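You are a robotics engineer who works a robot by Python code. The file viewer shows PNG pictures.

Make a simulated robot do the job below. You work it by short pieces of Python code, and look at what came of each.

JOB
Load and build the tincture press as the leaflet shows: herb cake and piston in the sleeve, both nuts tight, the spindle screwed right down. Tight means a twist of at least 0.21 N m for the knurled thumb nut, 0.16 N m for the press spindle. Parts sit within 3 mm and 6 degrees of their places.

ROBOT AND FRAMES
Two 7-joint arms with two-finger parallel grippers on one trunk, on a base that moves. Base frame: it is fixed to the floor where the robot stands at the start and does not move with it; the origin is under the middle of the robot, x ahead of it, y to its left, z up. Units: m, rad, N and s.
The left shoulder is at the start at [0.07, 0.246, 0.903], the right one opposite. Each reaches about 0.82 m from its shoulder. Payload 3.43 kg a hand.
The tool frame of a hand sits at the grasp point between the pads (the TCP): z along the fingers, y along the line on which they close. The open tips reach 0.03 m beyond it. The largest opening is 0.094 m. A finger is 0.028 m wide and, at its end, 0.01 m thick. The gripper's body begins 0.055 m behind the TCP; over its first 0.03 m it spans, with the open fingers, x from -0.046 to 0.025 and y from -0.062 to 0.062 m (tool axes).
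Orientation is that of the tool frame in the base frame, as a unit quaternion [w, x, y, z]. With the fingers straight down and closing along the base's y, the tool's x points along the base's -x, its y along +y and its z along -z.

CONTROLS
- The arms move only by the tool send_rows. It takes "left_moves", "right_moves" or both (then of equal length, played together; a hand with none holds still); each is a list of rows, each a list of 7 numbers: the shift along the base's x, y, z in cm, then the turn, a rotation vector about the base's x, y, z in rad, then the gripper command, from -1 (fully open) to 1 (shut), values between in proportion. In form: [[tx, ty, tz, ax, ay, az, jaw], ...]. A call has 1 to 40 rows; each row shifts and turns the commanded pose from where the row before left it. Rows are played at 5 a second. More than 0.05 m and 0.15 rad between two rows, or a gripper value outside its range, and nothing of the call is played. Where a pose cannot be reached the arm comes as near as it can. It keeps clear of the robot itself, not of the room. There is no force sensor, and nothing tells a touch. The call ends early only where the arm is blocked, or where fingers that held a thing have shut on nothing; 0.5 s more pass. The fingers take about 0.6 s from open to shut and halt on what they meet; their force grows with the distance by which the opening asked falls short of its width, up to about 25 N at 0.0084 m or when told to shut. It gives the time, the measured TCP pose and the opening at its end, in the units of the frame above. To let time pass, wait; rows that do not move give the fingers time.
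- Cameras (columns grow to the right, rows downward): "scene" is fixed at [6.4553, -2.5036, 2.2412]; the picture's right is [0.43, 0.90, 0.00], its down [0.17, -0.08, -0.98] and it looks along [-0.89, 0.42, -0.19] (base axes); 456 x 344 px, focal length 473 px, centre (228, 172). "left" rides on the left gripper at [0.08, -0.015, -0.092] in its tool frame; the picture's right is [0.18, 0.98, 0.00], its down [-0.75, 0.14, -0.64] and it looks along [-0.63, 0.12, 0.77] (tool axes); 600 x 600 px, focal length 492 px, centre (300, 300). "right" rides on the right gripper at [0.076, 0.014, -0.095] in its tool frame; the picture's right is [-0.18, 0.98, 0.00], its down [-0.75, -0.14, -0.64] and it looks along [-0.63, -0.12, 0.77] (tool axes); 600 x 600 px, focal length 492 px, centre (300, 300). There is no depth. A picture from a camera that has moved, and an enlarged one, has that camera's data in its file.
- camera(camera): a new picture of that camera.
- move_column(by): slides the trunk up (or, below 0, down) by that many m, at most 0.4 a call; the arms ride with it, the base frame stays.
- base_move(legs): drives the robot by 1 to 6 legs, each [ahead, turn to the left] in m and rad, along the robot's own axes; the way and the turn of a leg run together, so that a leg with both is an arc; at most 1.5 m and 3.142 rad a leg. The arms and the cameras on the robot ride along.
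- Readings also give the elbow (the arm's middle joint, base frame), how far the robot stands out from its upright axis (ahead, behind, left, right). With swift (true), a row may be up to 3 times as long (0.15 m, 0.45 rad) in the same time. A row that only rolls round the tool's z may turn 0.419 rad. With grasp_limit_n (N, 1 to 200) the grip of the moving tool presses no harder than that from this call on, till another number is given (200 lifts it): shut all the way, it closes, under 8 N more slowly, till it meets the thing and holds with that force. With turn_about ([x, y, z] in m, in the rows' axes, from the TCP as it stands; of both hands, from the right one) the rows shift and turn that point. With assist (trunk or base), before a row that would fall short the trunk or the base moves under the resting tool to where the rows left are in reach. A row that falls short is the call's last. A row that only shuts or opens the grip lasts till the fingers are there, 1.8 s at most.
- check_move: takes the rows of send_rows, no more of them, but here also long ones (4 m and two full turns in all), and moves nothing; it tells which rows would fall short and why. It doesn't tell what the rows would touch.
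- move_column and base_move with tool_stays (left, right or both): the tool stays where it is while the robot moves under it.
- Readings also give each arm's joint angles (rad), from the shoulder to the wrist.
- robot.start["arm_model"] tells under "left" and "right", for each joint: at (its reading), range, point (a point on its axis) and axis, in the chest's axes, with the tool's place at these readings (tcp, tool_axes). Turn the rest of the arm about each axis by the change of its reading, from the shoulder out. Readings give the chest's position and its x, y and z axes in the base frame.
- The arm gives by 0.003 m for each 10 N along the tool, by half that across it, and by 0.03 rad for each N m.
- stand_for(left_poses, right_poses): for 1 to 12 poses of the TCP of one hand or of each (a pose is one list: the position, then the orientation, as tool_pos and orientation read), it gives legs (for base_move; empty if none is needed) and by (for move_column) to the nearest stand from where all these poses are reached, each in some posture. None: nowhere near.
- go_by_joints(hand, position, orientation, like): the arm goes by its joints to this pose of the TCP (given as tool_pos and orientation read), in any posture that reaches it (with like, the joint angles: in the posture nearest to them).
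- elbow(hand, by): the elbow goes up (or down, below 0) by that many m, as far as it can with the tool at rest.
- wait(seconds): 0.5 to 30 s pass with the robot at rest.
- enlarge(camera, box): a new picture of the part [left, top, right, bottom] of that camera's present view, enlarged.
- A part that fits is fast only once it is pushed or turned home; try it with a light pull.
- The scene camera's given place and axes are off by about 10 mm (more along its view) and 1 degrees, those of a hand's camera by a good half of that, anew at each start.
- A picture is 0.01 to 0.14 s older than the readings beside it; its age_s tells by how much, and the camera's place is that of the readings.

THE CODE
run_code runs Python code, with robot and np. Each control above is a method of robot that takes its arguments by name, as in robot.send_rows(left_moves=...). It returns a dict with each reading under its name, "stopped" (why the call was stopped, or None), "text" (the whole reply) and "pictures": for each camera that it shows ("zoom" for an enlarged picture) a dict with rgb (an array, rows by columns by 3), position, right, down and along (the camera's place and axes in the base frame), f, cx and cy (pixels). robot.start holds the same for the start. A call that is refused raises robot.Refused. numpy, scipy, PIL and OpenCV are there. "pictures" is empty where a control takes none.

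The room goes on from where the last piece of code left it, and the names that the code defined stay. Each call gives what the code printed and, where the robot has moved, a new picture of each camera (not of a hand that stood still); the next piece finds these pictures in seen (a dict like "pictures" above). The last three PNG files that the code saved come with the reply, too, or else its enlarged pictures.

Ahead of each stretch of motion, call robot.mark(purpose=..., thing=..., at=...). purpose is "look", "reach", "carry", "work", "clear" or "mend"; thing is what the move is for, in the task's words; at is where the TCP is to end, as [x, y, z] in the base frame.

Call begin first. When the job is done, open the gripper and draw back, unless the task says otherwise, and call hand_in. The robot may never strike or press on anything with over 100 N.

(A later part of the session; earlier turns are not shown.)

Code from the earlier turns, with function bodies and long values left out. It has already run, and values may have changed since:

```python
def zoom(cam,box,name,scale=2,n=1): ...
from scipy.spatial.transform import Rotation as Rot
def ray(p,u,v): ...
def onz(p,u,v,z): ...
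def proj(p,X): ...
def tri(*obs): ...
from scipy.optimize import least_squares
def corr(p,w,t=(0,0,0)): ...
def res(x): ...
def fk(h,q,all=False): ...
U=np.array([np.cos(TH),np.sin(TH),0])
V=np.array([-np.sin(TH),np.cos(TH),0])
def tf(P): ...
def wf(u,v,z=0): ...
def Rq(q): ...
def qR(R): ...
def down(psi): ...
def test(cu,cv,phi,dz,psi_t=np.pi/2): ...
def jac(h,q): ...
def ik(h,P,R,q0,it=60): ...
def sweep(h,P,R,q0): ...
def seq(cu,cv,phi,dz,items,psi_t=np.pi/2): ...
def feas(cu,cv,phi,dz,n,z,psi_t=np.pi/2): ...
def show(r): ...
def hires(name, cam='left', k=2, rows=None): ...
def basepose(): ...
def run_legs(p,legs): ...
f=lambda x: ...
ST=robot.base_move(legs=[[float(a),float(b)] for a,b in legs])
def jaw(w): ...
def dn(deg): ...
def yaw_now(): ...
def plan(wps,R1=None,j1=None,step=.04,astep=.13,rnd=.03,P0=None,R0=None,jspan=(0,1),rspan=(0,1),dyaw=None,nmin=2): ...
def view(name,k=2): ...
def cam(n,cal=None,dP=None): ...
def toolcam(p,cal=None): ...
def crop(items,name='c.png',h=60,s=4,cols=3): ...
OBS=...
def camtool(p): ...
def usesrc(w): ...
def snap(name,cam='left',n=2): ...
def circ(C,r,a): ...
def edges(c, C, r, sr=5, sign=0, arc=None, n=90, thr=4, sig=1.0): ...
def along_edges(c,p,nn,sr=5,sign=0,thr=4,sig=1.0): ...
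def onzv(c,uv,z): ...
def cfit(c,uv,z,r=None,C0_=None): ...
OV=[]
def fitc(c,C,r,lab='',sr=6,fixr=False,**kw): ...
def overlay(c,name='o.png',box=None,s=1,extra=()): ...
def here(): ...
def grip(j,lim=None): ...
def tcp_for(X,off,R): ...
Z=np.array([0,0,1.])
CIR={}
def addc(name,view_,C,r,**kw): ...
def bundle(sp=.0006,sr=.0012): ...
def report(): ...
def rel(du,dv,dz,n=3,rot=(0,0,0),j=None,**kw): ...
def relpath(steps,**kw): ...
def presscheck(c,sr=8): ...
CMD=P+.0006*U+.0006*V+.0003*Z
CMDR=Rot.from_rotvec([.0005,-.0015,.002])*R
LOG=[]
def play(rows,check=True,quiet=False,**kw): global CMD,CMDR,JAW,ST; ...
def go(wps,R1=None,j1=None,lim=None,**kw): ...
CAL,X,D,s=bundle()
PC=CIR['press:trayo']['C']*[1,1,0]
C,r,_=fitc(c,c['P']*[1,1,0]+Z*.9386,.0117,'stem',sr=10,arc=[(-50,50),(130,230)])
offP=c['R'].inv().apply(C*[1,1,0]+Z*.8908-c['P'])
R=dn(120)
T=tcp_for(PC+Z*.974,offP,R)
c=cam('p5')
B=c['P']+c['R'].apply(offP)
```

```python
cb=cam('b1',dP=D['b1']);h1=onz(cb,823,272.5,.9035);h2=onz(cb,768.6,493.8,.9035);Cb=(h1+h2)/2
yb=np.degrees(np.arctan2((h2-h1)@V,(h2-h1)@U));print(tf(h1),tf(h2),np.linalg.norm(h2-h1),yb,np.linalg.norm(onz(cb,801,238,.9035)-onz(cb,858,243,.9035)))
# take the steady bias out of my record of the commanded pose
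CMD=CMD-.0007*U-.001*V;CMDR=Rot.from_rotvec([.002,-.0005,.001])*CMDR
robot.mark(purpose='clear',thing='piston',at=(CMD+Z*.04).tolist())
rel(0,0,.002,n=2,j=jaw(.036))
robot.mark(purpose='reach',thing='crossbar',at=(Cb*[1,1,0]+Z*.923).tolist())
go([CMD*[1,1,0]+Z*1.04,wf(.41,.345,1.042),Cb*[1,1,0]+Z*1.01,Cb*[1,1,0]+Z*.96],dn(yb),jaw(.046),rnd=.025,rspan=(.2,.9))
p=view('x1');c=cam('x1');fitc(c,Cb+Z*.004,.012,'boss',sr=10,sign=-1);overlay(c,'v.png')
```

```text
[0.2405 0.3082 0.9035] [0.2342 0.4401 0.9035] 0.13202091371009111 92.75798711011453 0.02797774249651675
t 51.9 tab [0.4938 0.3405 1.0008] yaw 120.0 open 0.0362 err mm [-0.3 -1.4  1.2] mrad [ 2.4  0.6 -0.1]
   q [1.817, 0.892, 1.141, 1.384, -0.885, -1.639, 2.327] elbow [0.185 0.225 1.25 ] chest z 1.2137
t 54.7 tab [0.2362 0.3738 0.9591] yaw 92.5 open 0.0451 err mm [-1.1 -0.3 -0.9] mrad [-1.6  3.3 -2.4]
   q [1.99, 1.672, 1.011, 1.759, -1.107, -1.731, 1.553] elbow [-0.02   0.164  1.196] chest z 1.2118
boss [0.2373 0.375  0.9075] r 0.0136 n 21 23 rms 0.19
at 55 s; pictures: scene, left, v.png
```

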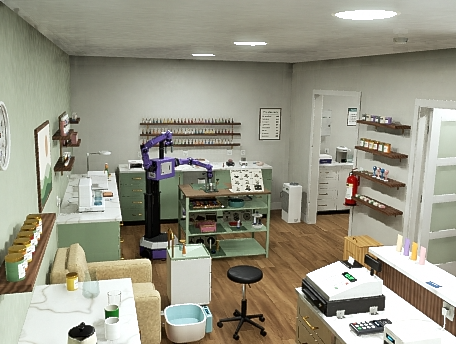

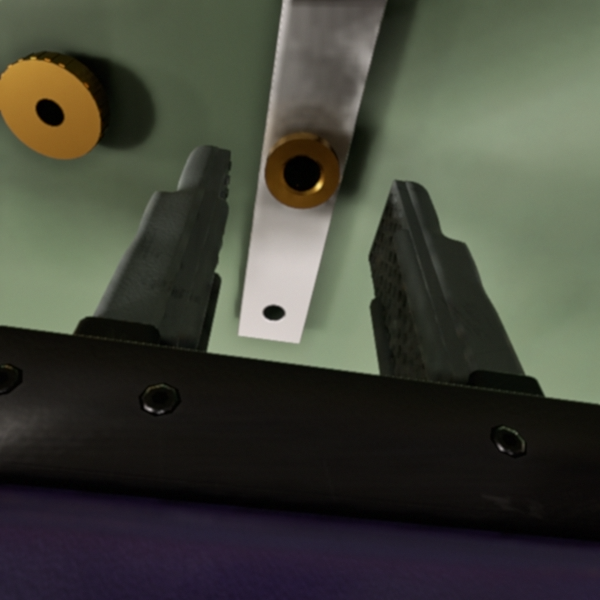

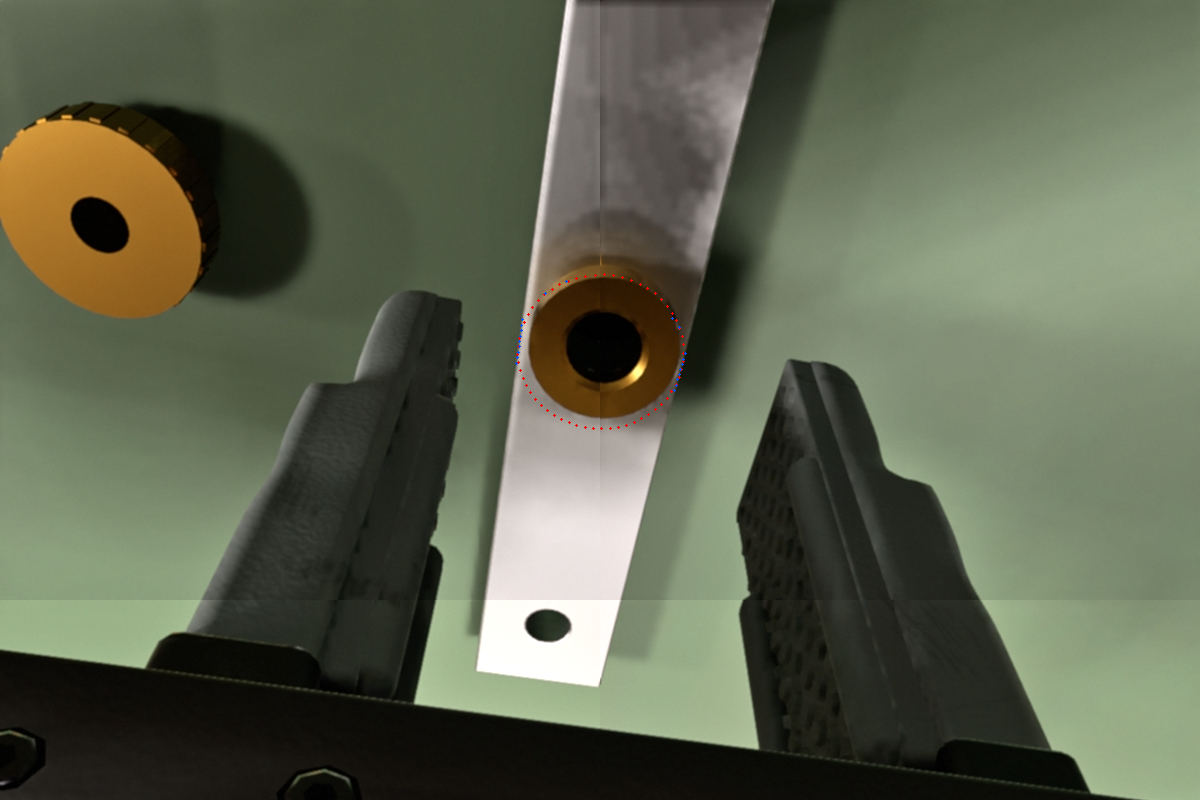

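```python
OBS['hole2'].append(('x1',548,625.5))
c=cam('x1')
addc('boss:o','x1',onz(c,604,349,.9075),.0125,sr=4);addc('nut2:o','x1',onz(c,100,224.5,.9062),.015,sr=6,sign=-1,arc=(60,300))
fitc(c,onz(c,548,625.5,.9035),.0047,'hole',sr=4);fitc(c,onz(c,100,224.5,.9062),.004,'nuthole',sr=4);fitc(c,onz(c,604,347,.906),.006,'bosshole',sr=4)
OV.clear();addc('boss:o','b1',onz(cb,794,396,.9075),.0125,sr=2);OV.clear()
OBS['stud1']+=[('p3',1006.5,45),('p4',1072,65)]
for v in('p3','p4'):
    for k,sg in(('press:trayo',-1),('press:trayi',1),('press:ringo',-1)):addc(k,v,CIR[k]['C'],CIR[k]['r'],sign=sg,sr=8)
OV.clear()
OBS['nut2h']=[('x1',100,224.5),('p3',968.5,648),('p4',985.5,676),('k1',443,633.5),('b1',648,372.5)]
CAL,X,D,s=bundle();report()
c=cam('x1',dP=D['x1'])
for a,b in(((566,0),(476,671)),((774,0),(600,687))):
    a=onz(c,*a,.9035);b=onz(c,*b,.9035);print(tf(a),tf(b),np.degrees(np.arctan2((b-a)@V,(b-a)@U)))
a,b=X['stud1'],X['stud2'];print('studs',np.degrees(np.arctan2((b-a)@V,(b-a)@U)),tf((a+b)/2),np.linalg.norm(a-b))
Cb=CIR['boss:o']['C']
go([Cb*[1,1,0]+Z*.9235+.0005*U],dn(yb),step=.02)
grip(1,200)
p=view('x2');c=cam('x2');C,r,_=fitc(c,Cb,.0125,'boss',sr=6,arc=[(-60,60),(120,240)]);print(c['R'].inv().apply(C-c['P']));overlay(c,'v.png')
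```

```text
boss:o x1 [0.2369 0.3741 0.9075] r 0.0124 n 82 82 rms 0.04
nut2:o x1 [0.3162 0.372  0.9062] r 0.0149 n 45 45 rms 0.06
hole [0.2339 0.4386 0.9035] r 0.0046 n 89 89 rms 0.11
nuthole [0.3162 0.3721 0.9062] r 0.0042 n 90 90 rms 0.02
bosshole [0.2369 0.3743 0.906 ] r 0.0063 n 82 82 rms 0.03
boss:o b1 [0.2373 0.3746 0.9075] r 0.0125 n 74 81 rms 0.12
press:trayo p3 [0.4937 0.3417 0.9097] r 0.0500 n 46 47 rms 0.09
press:trayi p3 [0.4938 0.3417 0.9093] r 0.0458 n 45 45 rms 0.08
press:ringo p3 [0.4937 0.3418 0.9054] r 0.0342 n 52 52 rms 0.06
press:trayo p4 [0.494  0.3418 0.9097] r 0.0500 n 45 47 rms 0.08
press:trayi p4 [0.494  0.3418 0.9093] r 0.0457 n 45 47 rms 0.07
press:ringo p4 [0.494  0.3418 0.9054] r 0.0341 n 51 54 rms 0.06
cost 132.1 dof 1861 cal [ 0.0079 -0.0013  0.0026 -0.0085  0.0012 -0.0061  0.0136] sd [0.001  0.0011 0.0013 0.0003 0.0002 0.0004 0.0002]
stud1 [0.4987 0.276  1.0256]
stud2 [0.49   0.4083 1.0241]
m4 [0.3851 0.6056 0.8904]
m2 [0.0262 0.6064 0.8917]
leaf [0.406  0.5951 0.8841]
hole2 [0.2337 0.4399 0.9027]
pist [0.2359 0.5284 0.9378]
bc [0.4342 0.4219 0.8962]
cake0 [0.3173 0.2841 0.9303]
cake1 [0.3263 0.2751 0.9304]
cake4 [0.3331 0.3109 0.9306]
cake5 [0.3552 0.2972 0.9298]
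nut2h [0.3169 0.3728 0.9055]
press:ringo [0.4941 0.3418 0.9054] 0.0341
press:trayo [0.4941 0.3418 0.9095] 0.05
press:trayi [0.4941 0.3418 0.9092] 0.0458
nut2:o [0.3168 0.3728 0.9056] 0.0151
boss:o [0.237  0.3742 0.9081] 0.0124
[0.2532 0.3277 0.9035] [0.2465 0.4558 0.9035] 92.99896878642049
[0.2258 0.3213 0.9035] [0.2191 0.4544 0.9035] 92.88469698214169
studs 93.77241795864163 [0.4943 0.3421 1.0248] 0.13265246056700078
t 55.7 tab [0.2382 0.3748 0.9238] yaw 92.7 open 0.0447 err mm [0.7 0.6 0.3] mrad [ 0.5  0.7 -0.4]
   q [1.948, 1.635, 0.939, 1.728, -1.169, -1.576, 1.492] elbow [-0.011  0.169  1.2  ] chest z 1.2119
t 56.5 tab [0.2383 0.3747 0.924 ] yaw 92.7 open 0.0278 err mm [0.9 0.5 0.5] mrad [ 0.7  0.1 -0.2]
   q [1.948, 1.637, 0.939, 1.728, -1.171, -1.576, 1.492] elbow [-0.011  0.169  1.2  ] chest z 1.2118
boss [0.2382 0.3749 0.9081] r 0.0125 n 47 47 rms 0.03
[-0.0002  0.0002  0.0159]
at 57 s; pictures: scene, left, v.png
```

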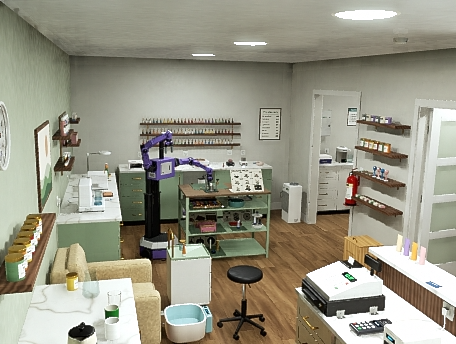

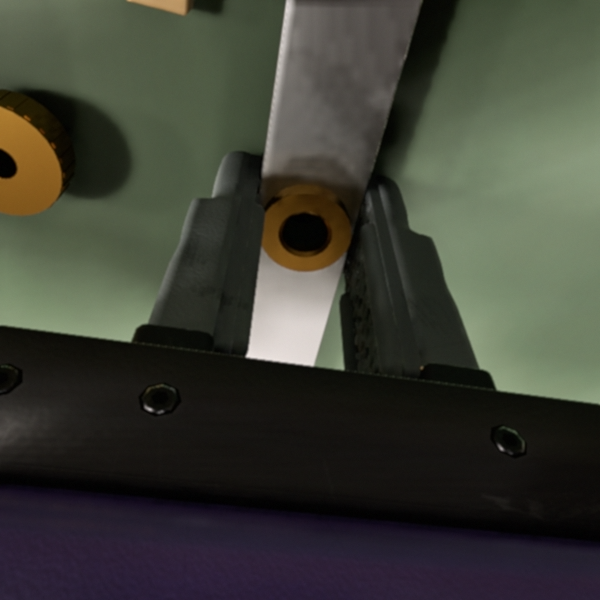

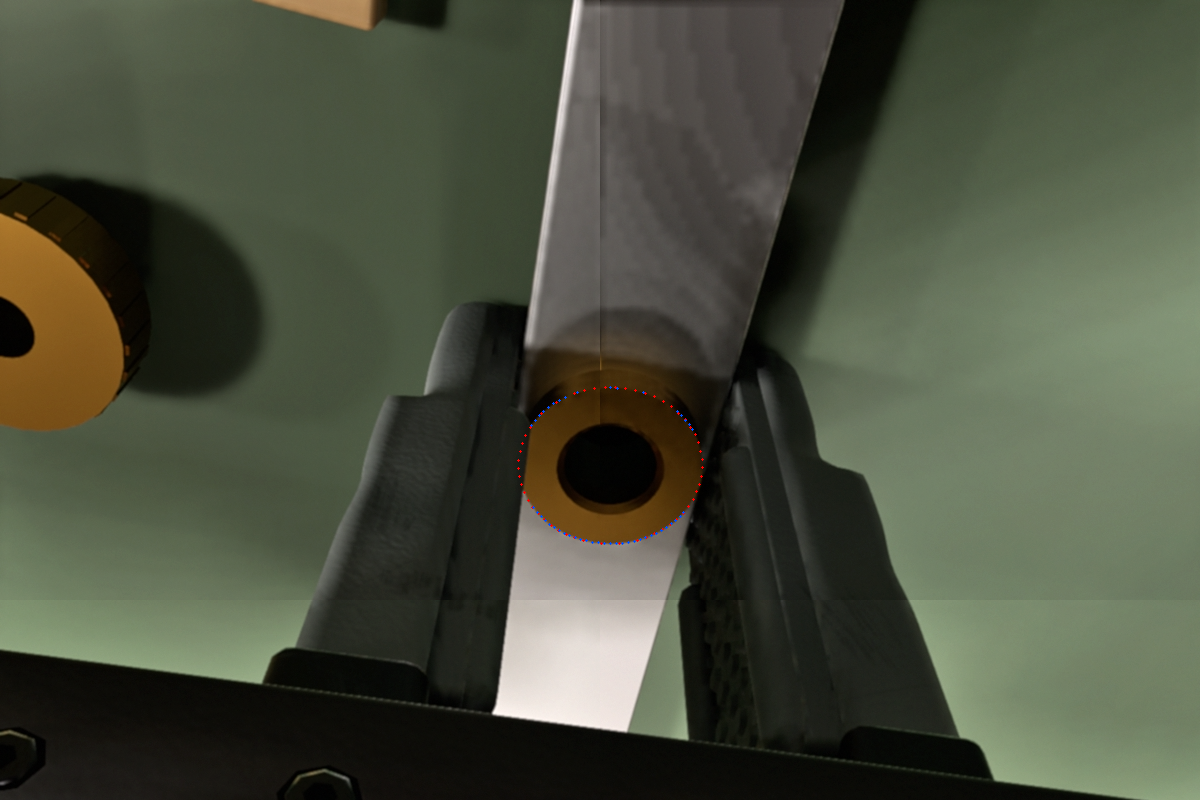

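```python
offB=np.array([-.0002,.0002,.0335]);PC=CIR['press:trayo']['C']*[1,1,0];YS=93.77
R=dn(YS);T=tcp_for(PC+Z*1.031,offB,R)
robot.mark(purpose='carry',thing='crossbar',at=tcp_for(PC+Z*1.0,offB,R).tolist())
go([CMD*[1,1,0]+Z*1.075,T*[1,1,0]+Z*1.09,T],R,rnd=.07)
p=view('x3');c=cam('x3');B=c['P']+c['R'].apply(offB);print('pred bottom',tf(B))
fitc(c,B+Z*.0176,.0125,'boss',sr=6,arc=[(-60,60),(120,240)]);presscheck(c)
overlay(c,'v.png');zoom('scene',[200,170,220,185],'sc.png',3,3);
```

```text
t 59.8 tab [0.4954 0.3426 1.065 ] yaw 94.0 open 0.0278 err mm [1.  1.  0.5] mrad [0.6 5.5 3.2]
   q [1.88, 0.892, 1.236, 1.361, -0.778, -1.85, 1.957] elbow [0.182 0.225 1.264] chest z 1.2128
pred bottom [0.495  0.3428 1.0315]
boss [0.4951 0.3428 1.0491] r 0.0124 n 54 54 rms 0.05
press:trayo [0.4934 0.3426 0.9095] r 0.0502 n 39 39 rms 0.10
press:trayi [0.4935 0.3427 0.9092] r 0.0458 n 31 32 rms 0.09
press:ringo [0.4924 0.3431 0.9054] r 0.0353 n 23 25 rms 0.14
at 60 s; pictures: scene, left, v.png, sc.png
```

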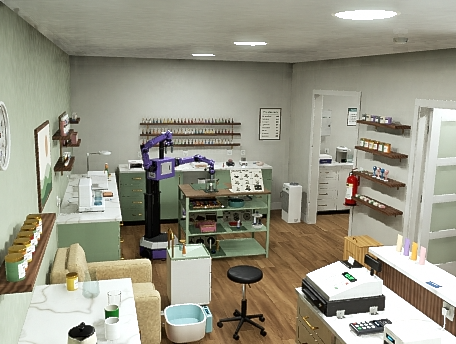

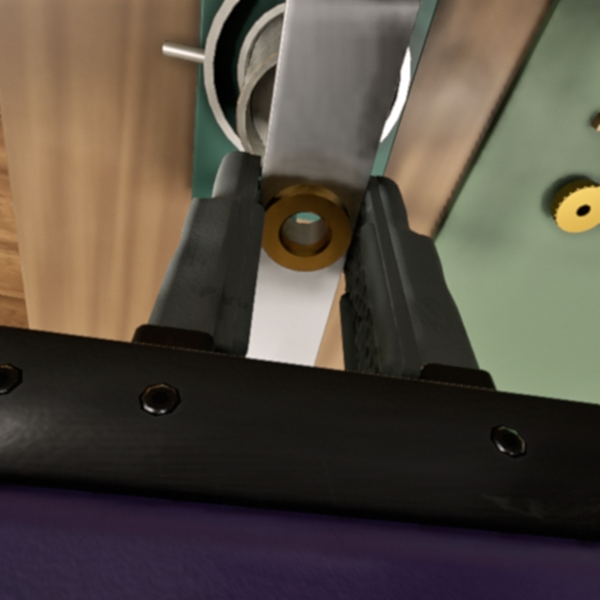

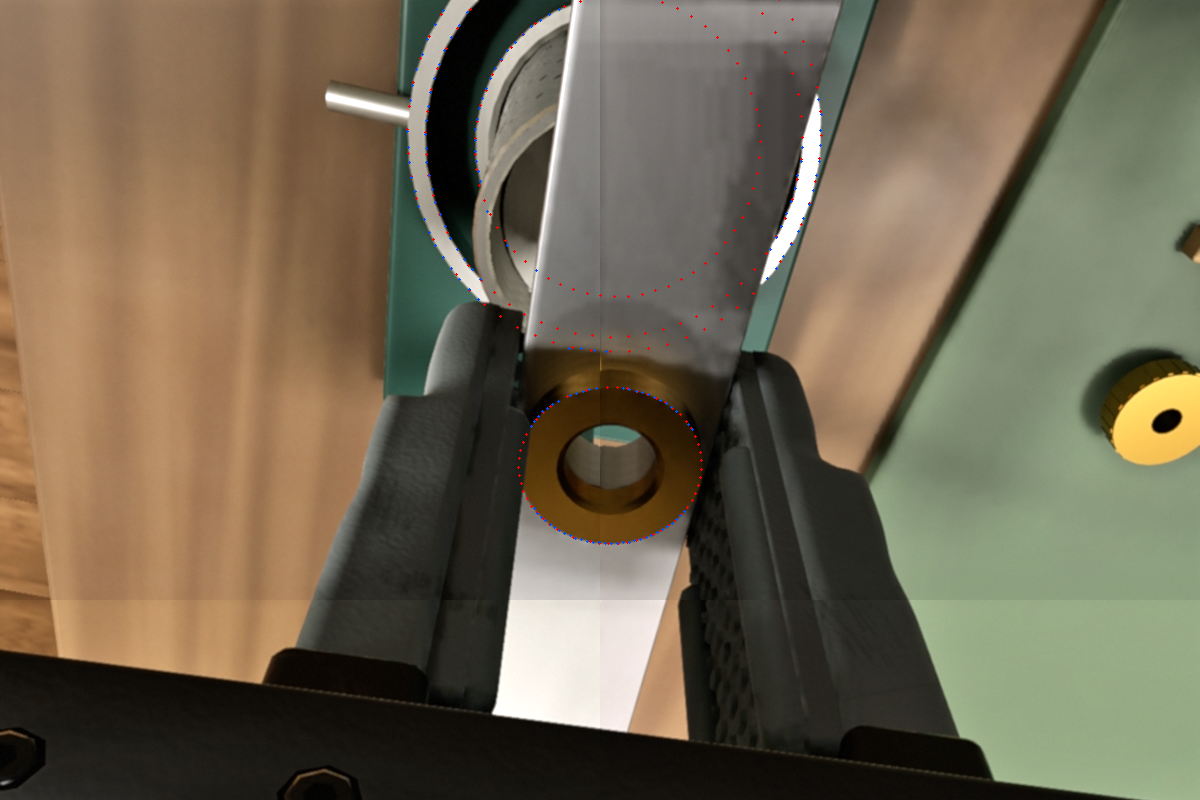

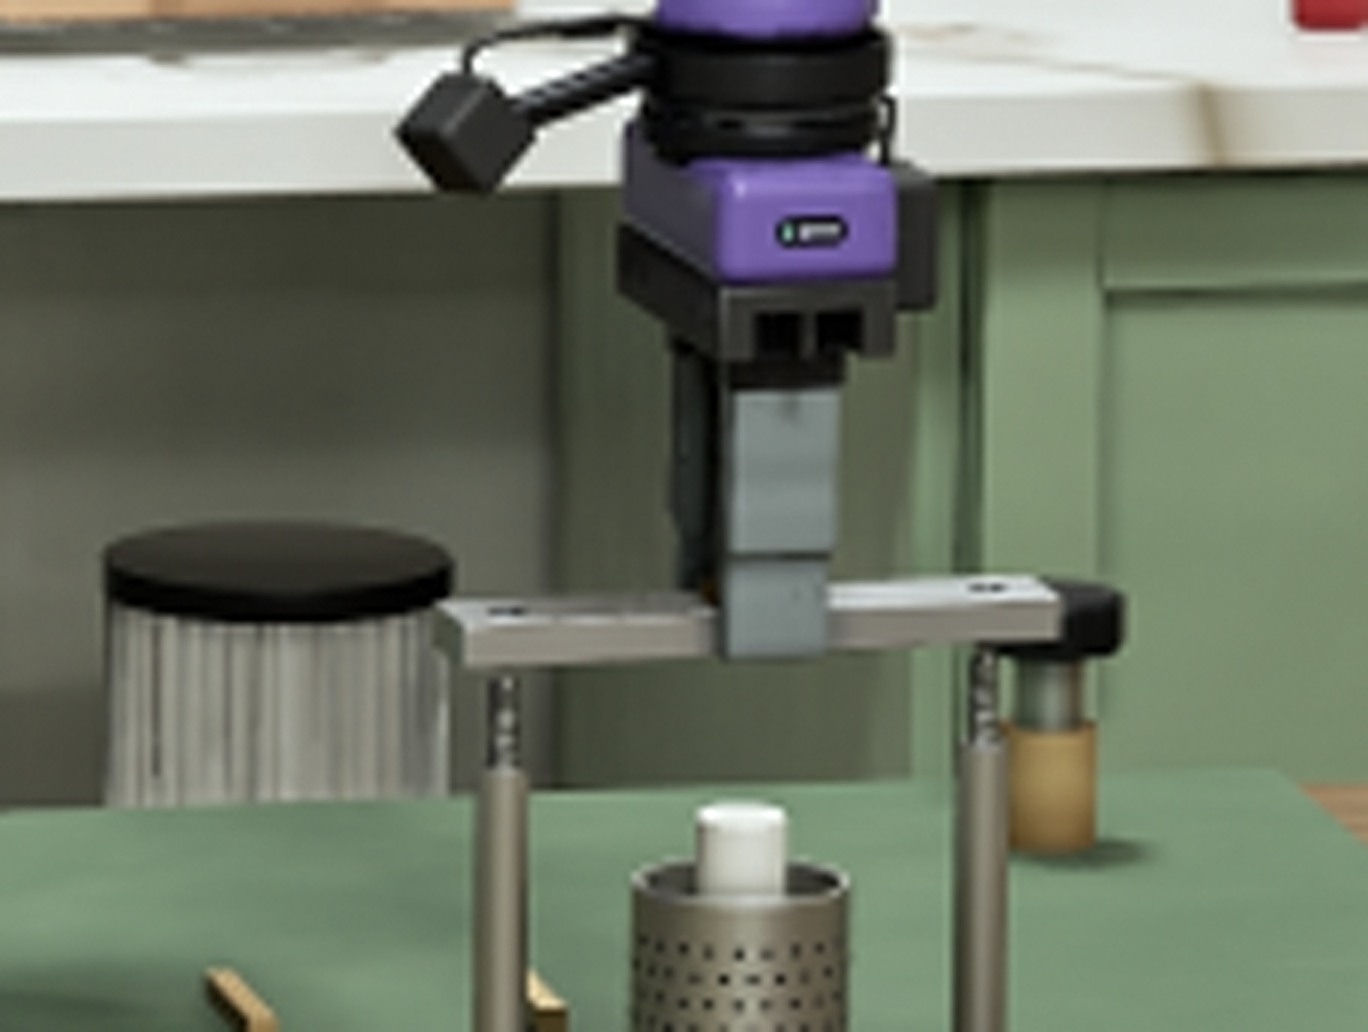

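```python
def fitl(c,a,b,z,sr=5,sign=0,thr=2):
    a=np.array(a,float);b=np.array(b,float);t=(b-a)/np.linalg.norm(b-a);p=a+np.linspace(0,1,40)[:,None]*(b-a)
    e=along_edges(c,p,np.tile([t[1],-t[0]],(40,1)),sr,sign,thr);Q=np.array([tf(q)[:2] for q in onzv(c,e,z)]);m=Q.mean(0)
    d=Q[-1]-Q[0]
    s=least_squares(lambda x:(Q-m)@[-np.sin(x[0]),np.cos(x[0])]-x[1],[np.arctan2(d[1],d[0]),0],loss='cauchy',f_scale=.0001,x_scale=[.01,.001])
    return round(np.degrees(s.x[0]),2),m.round(4),round(np.median(np.abs(s.fun))*1000,2)
print('plate',fitl(c,(396,135),(386,390),.8962),fitl(c,(873,5),(770,345),.8962,sign=-1))
print('bar',fitl(c,(571,20),(530,310),1.044,sign=1),fitl(c,(510,590),(497,700),1.044,sign=1),fitl(c,(685,540),(630,725),1.044))
for a,b in(((573.5,0),(496,712)),((841,0),(628,732))):
    a=onz(c,*a,1.044);b=onz(c,*b,1.044);print(tf(a),tf(b),np.degrees(np.arctan2((b-a)@V,(b-a)@U)))
relpath([(-.001,.0001,-.002),(0,0,-.002),(0,0,-.0012)])
p=view('x4');c=cam('x4');B=c['P']+c['R'].apply(offB);print('pred bottom',tf(B))
fitc(c,B+Z*.0176,.0125,'boss',sr=6,arc=[(-60,60),(120,240)]);presscheck(c)
overlay(c,'v.png');zoom('scene',[200,170,220,185],'sc.png',3,3);
```

```text
plate (np.float64(93.9), array([0.5445, 0.3991]), np.float64(0.07)) (np.float64(93.99), array([0.4398, 0.3367]), np.float64(0.02))
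bar (np.float64(94.19), array([0.5115, 0.3079]), np.float64(0.02)) (np.float64(95.57), array([0.5026, 0.3832]), np.float64(0.01)) (np.float64(94.03), array([0.479, 0.375]), np.float64(0.01))
[0.5127 0.2911 1.044 ] [0.5009 0.399  1.044 ] 96.23020209349532
[0.4857 0.2841 1.044 ] [0.4772 0.3982 1.044 ] 94.23722995782347
t 60.9 tab [0.4941 0.3413 1.0581] yaw 93.9 open 0.0278 err mm [ 0.8 -0.4 -1.2] mrad [-0.   5.5  1.8]
   q [1.873, 0.899, 1.23, 1.372, -0.791, -1.833, 1.951] elbow [0.179 0.226 1.264] chest z 1.2128
pred bottom [0.4937 0.3415 1.0246]
boss [0.4938 0.3415 1.0422] r 0.0124 n 53 53 rms 0.05
press:trayo [0.4939 0.3417 0.9095] r 0.0500 n 35 37 rms 0.09
press:trayi [0.4939 0.3418 0.9092] r 0.0457 n 30 32 rms 0.10
press:ringo [0.4941 0.3417 0.9054] r 0.0339 n 23 25 rms 0.05
at 61 s; pictures: scene, left, v.png, sc.png
```

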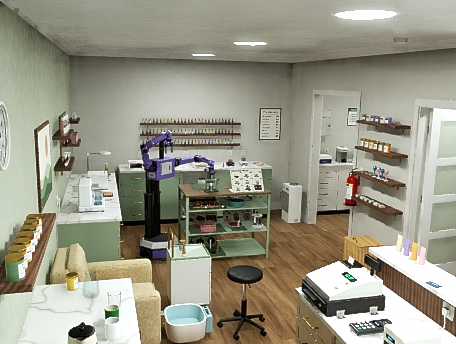

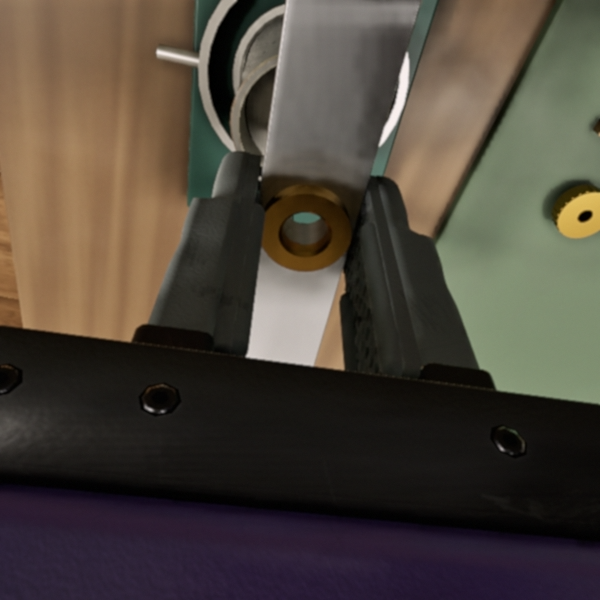

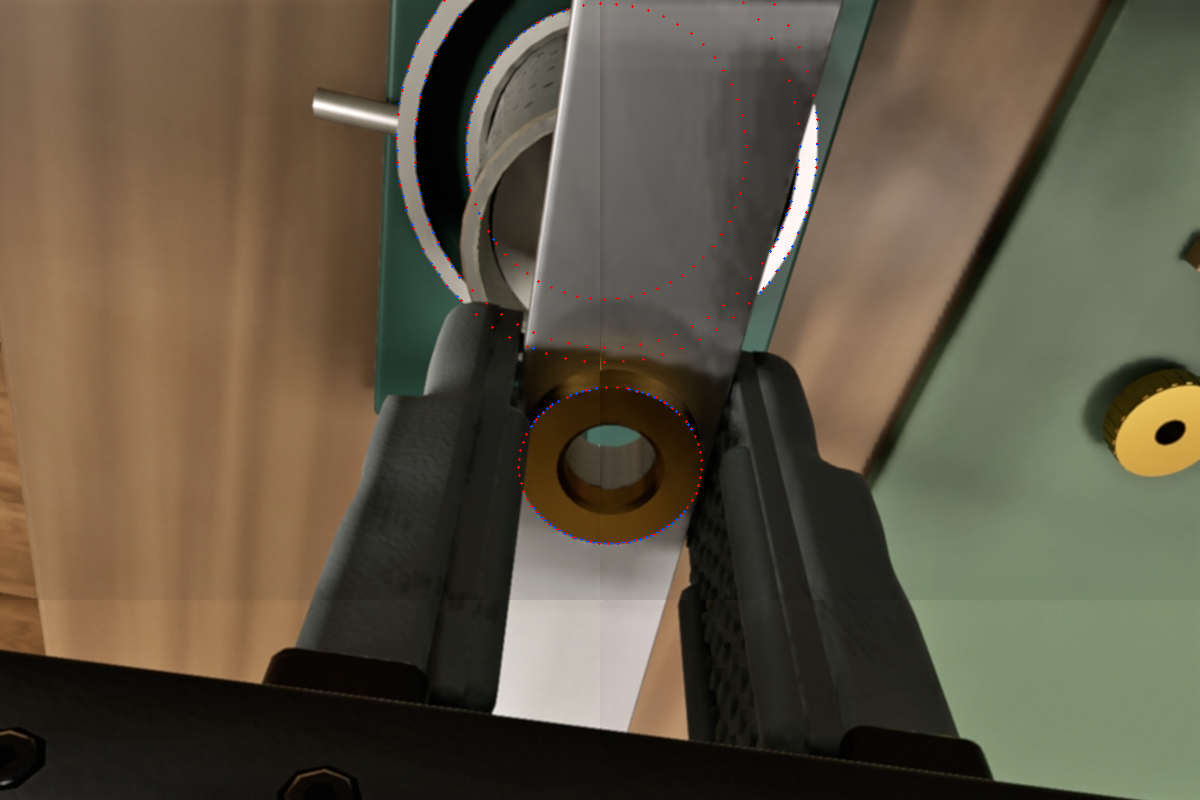

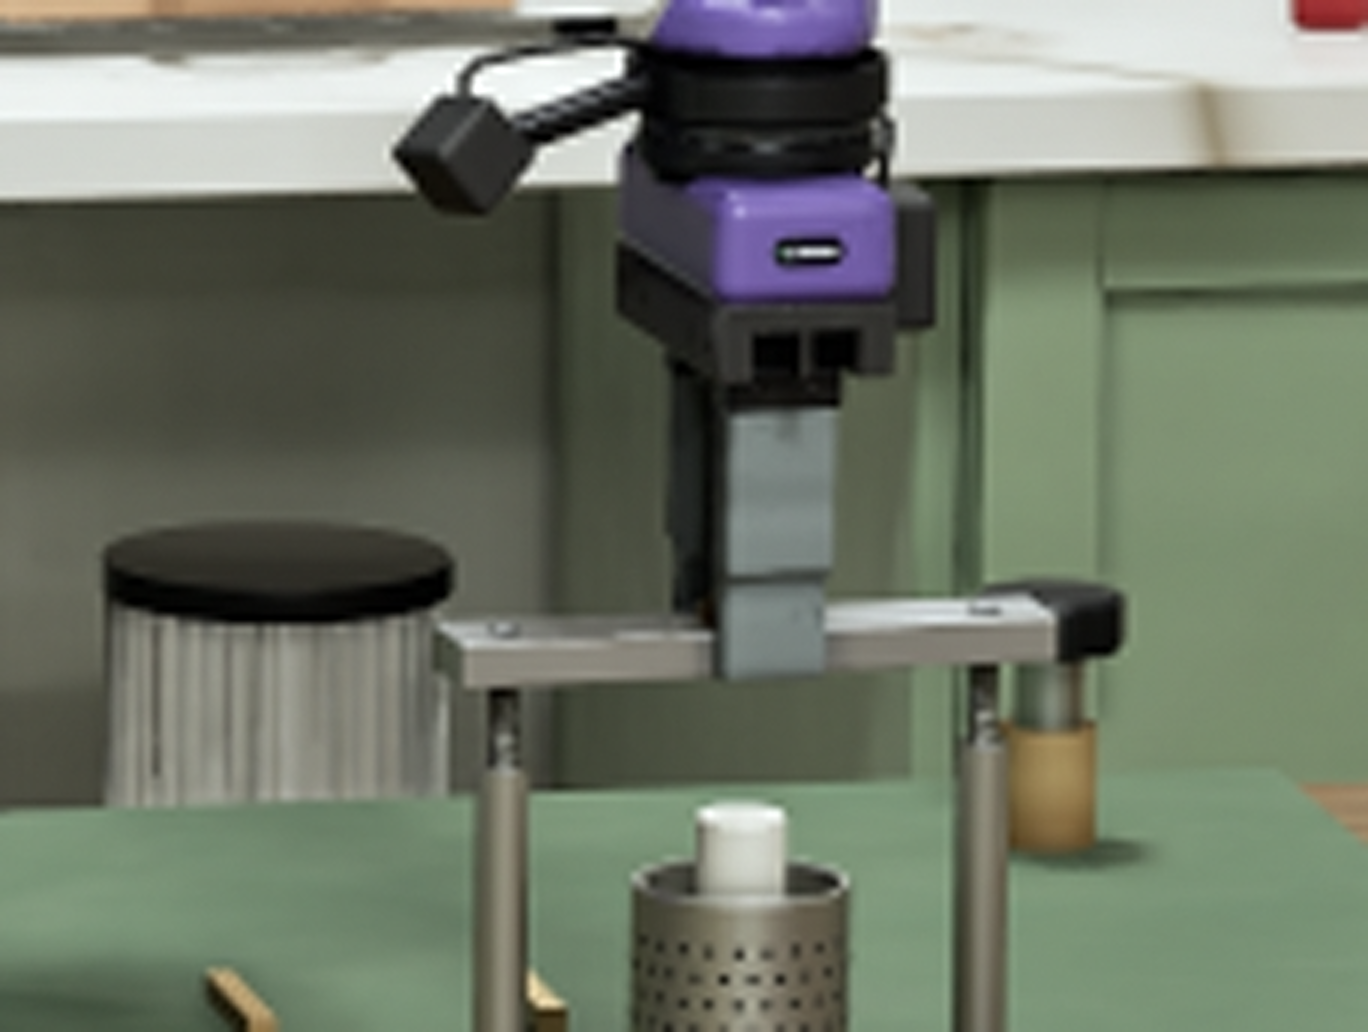

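```python
relpath([(.0001,.0002,-.002),(0,0,-.003),(0,0,-.002)])
e=LOG[-1][1]
if e[2]<2:
    relpath([(0,0,-.004),(0,0,-.005),(0,0,-.005),(0,0,-.004),(0,0,-.002)])
p=view('x5');c=cam('x5');B=c['P']+c['R'].apply(offB);print('pred bottom',tf(B))
fitc(c,B+Z*.0176,.0125,'boss',sr=6,arc=[(-60,60),(120,240)]);presscheck(c)
overlay(c,'v.png');zoom('scene',[200,170,220,185],'sc.png',3,3);
```

```text
t 61.9 tab [0.4945 0.342  1.0511] yaw 93.9 open 0.0278 err mm [ 1.1  0.1 -1.2] mrad [-0.4  5.2  1.3]
   q [1.864, 0.899, 1.225, 1.375, -0.803, -1.813, 1.944] elbow [0.182 0.225 1.263] chest z 1.2128
t 63.1 tab [0.4936 0.3409 1.0346] yaw 93.9 open 0.0278 err mm [ 0.1 -0.9  2.3] mrad [-0.4  0.5  1.8]
   q [1.838, 0.902, 1.211, 1.379, -0.836, -1.759, 1.92] elbow [0.182 0.227 1.255] chest z 1.2131
pred bottom [0.4933 0.3411 1.0011]
boss [0.4934 0.3412 1.0187] r 0.0125 n 57 57 rms 0.04
press:trayo [0.4941 0.3419 0.9095] r 0.0500 n 40 42 rms 0.10
press:trayi [0.4942 0.342  0.9092] r 0.0457 n 37 38 rms 0.09
press:ringo [0.4941 0.342  0.9054] r 0.0341 n 24 26 rms 0.07
at 63 s; pictures: scene, left, v.png, sc.png
```

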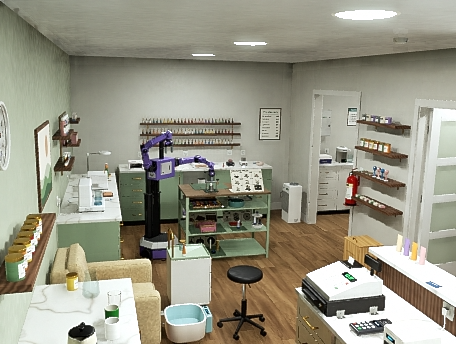

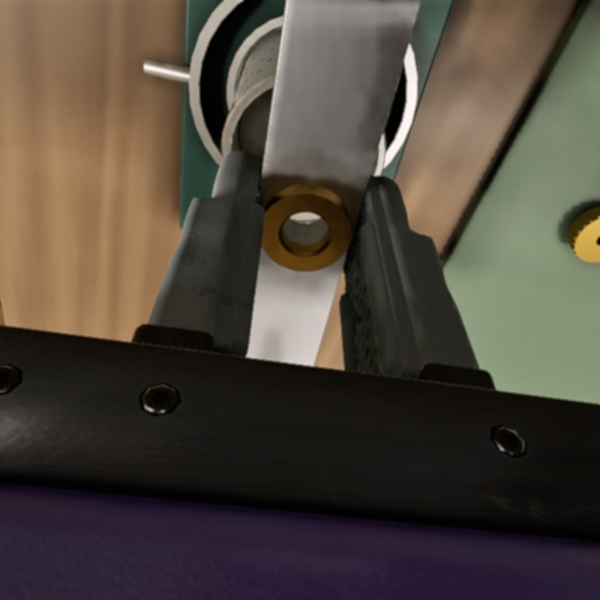

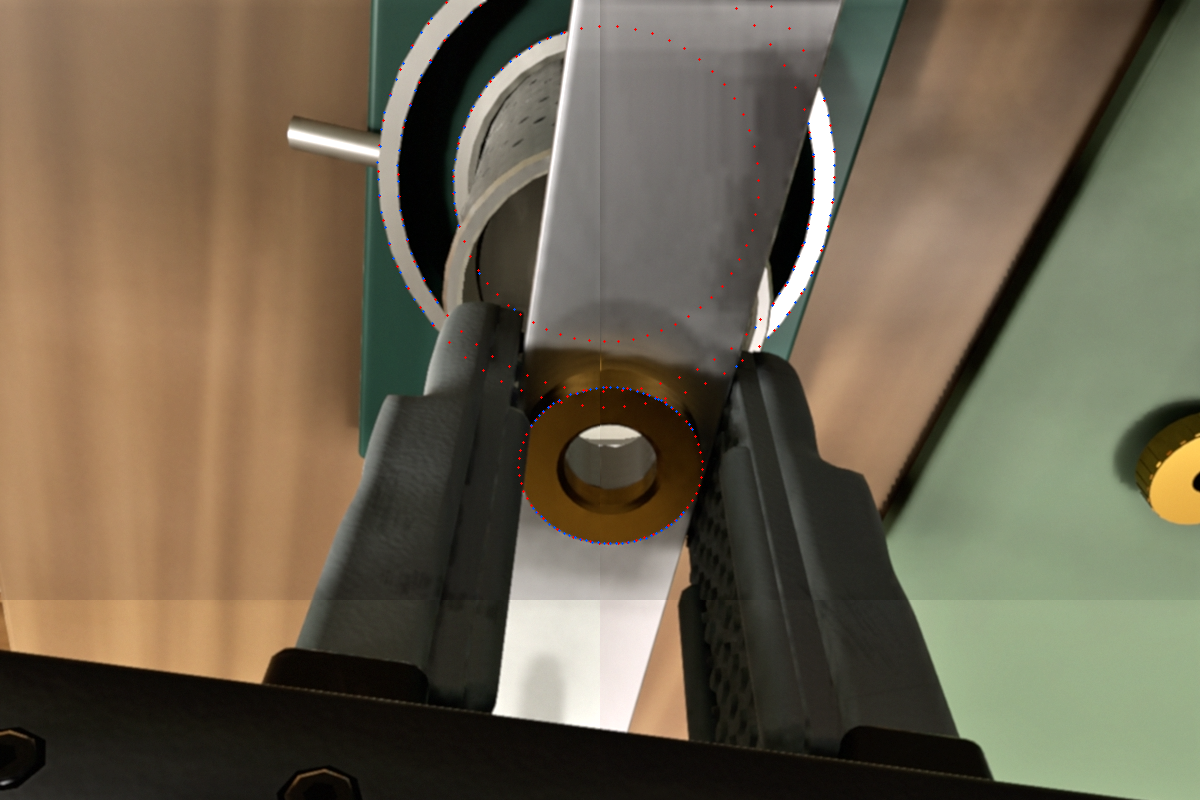

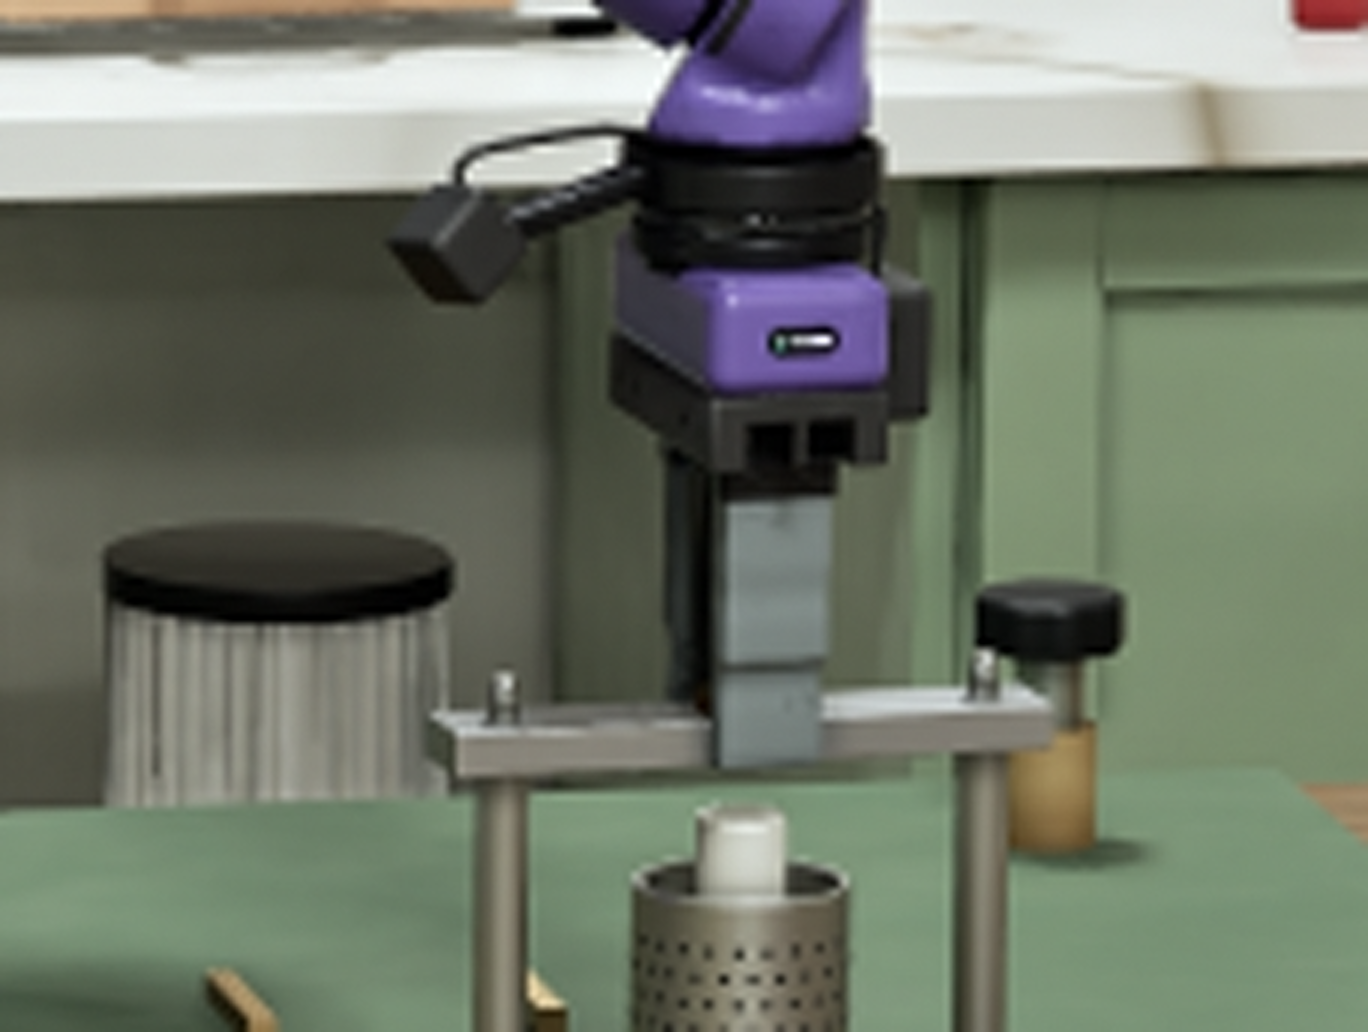

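```python
robot.mark(purpose='clear',thing='crossbar',at=(CMD+Z*.035).tolist())
grip(jaw(.044))
Cn=CIR['nut2:o']['C'].copy()
robot.mark(purpose='reach',thing='knurled thumb nut',at=(Cn*[1,1,0]+Z*.924).tolist())
go([CMD*[1,1,0]+Z*1.072,wf(.40,.355,1.072),Cn*[1,1,0]+Z*1.0,Cn*[1,1,0]+Z*.95],dn(100),rnd=.022)
p=view('n1');c=cam('n1');Cn,_,_=fitc(c,Cn,.015,'nut',sr=10,sign=-1);fitc(c,Cn,.0042,'hole',sr=6,sign=1);overlay(c,'v.png');zoom('scene',[200,170,220,185],'sc.png',3,3);
```

```text
t 63.9 tab [0.4939 0.3411 1.0323] yaw 93.9 open 0.0439 err mm [ 0.5 -0.8 -0. ] mrad [-1.2 -0.6  2.8]
   q [1.834, 0.904, 1.211, 1.384, -0.841, -1.752, 1.918] elbow [0.178 0.228 1.254] chest z 1.2129
t 66.3 tab [0.3178 0.3741 0.9501] yaw 100.2 open 0.0439 err mm [1.  1.3 0.1] mrad [-3.5  3.1  2. ]
   q [1.817, 1.41, 1.096, 1.66, -1.073, -1.6, 1.758] elbow [0.04  0.203 1.218] chest z 1.2129
nut [0.318  0.3732 0.9056] r 0.0150 n 26 26 rms 0.09
hole [0.318  0.3732 0.9056] r 0.0043 n 90 90 rms 0.02
at 66 s; pictures: scene, left, v.png, sc.png
```

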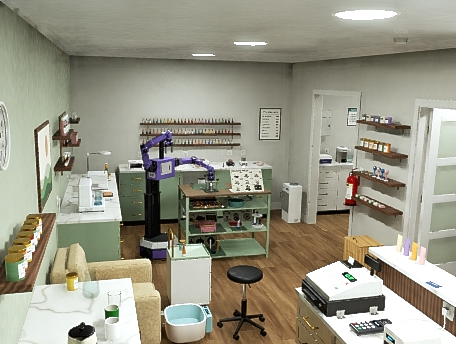

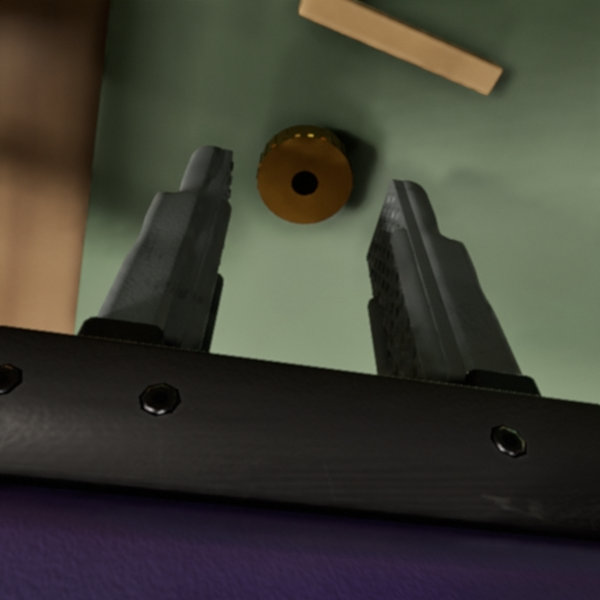

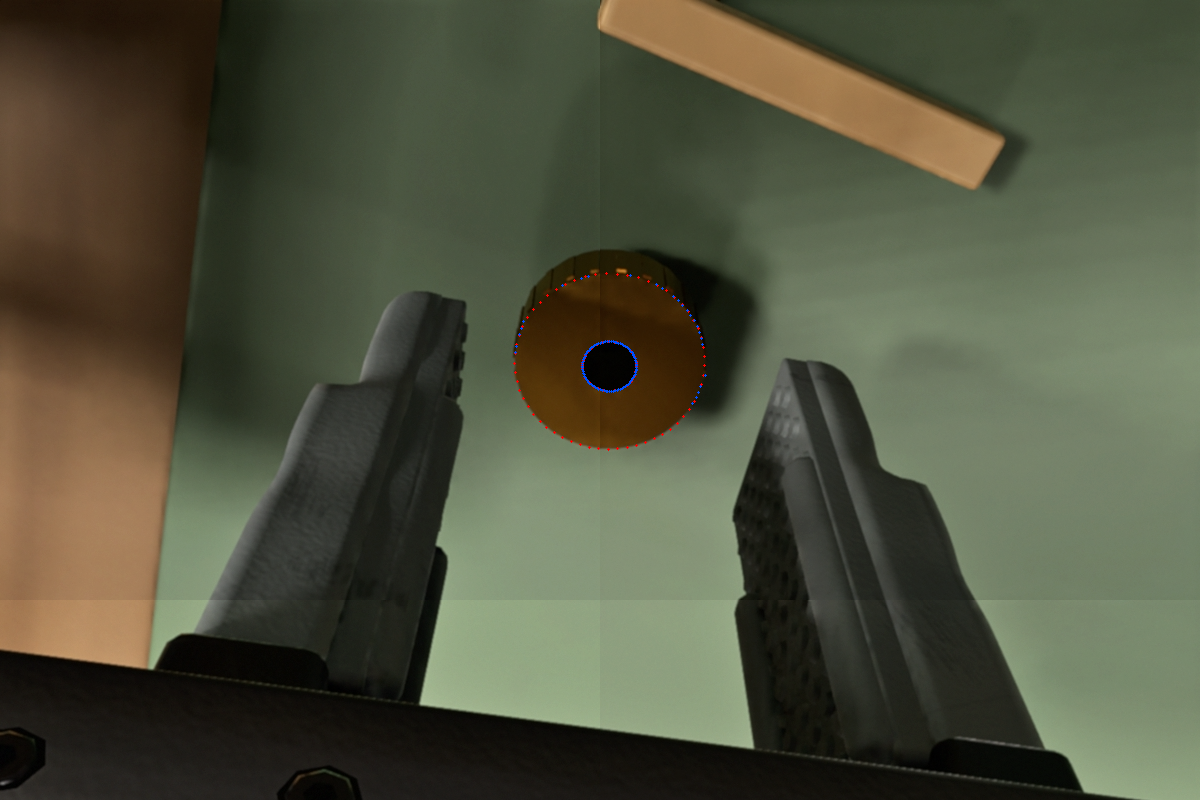

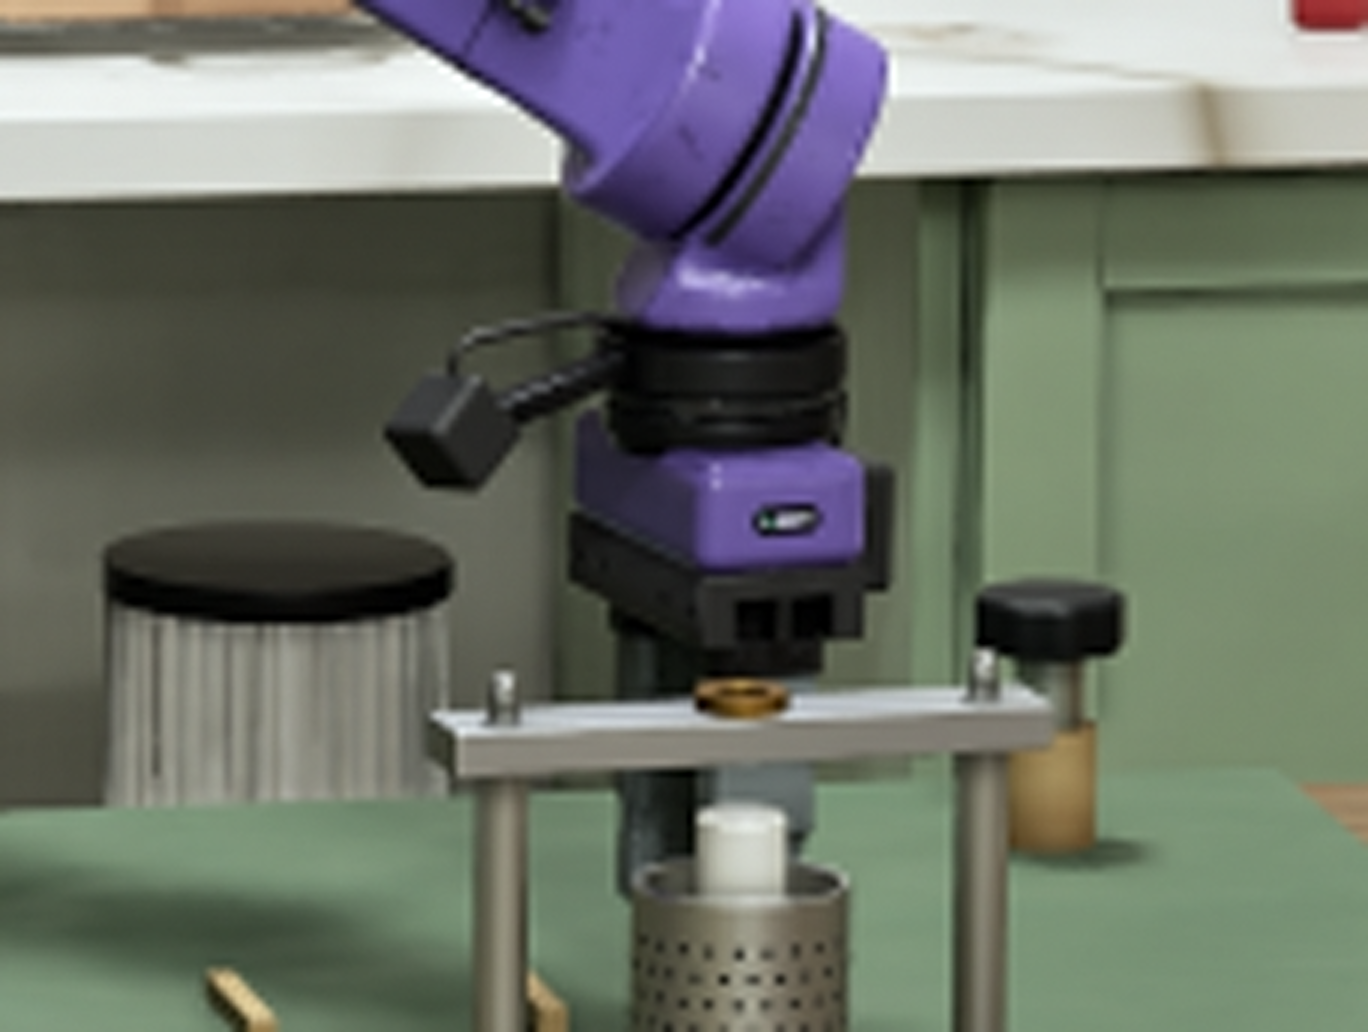

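```python
go([wf(.3173,.3729,.9235)],dn(100),step=.015)
grip(1,200)
def nutin(c,zt=.018,sr=14,lab='nut hole'):
    C=c['P']+c['R'].apply([0,0,zt]);uv=proj(c,C);im=c['rgb'].astype(float).sum(2);h=45
    sub=im[int(uv[1])-h:int(uv[1])+h,int(uv[0])-h:int(uv[0])+h]
    C,r,_=fitc(c,C,.0042,lab,sr=sr);o=c['R'].inv().apply(C-c['P']);print('  in tool',o);return o
p=view('n2');c=cam('n2');oN=nutin(c,c['P'][2]-.9056);fitc(c,c['P']+c['R'].apply(oN),.015,'outer',sr=5,arc=[(-55,55),(125,235)]);overlay(c,'v.png')
```

```text
t 67.2 tab [0.3173 0.374  0.9238] yaw 100.2 open 0.0439 err mm [-0.   1.1  0.3] mrad [-4.3  1.4  2.5]
   q [1.775, 1.388, 1.063, 1.637, -1.114, -1.501, 1.721] elbow [0.045 0.206 1.214] chest z 1.2129
t 67.9 tab [0.3175 0.3731 0.9237] yaw 100.0 open 0.0293 err mm [0.2 0.2 0.2] mrad [-1.2 -2.5  0.5]
   q [1.775, 1.391, 1.063, 1.642, -1.119, -1.499, 1.723] elbow [0.042 0.203 1.216] chest z 1.2129
nut hole [0.3174 0.3729 0.9056] r 0.0043 n 90 90 rms 0.02
  in tool [0.0002 0.0002 0.0181]
outer [0.3174 0.3728 0.9056] r 0.0150 n 45 45 rms 0.05
at 68 s; pictures: scene, left, v.png
```

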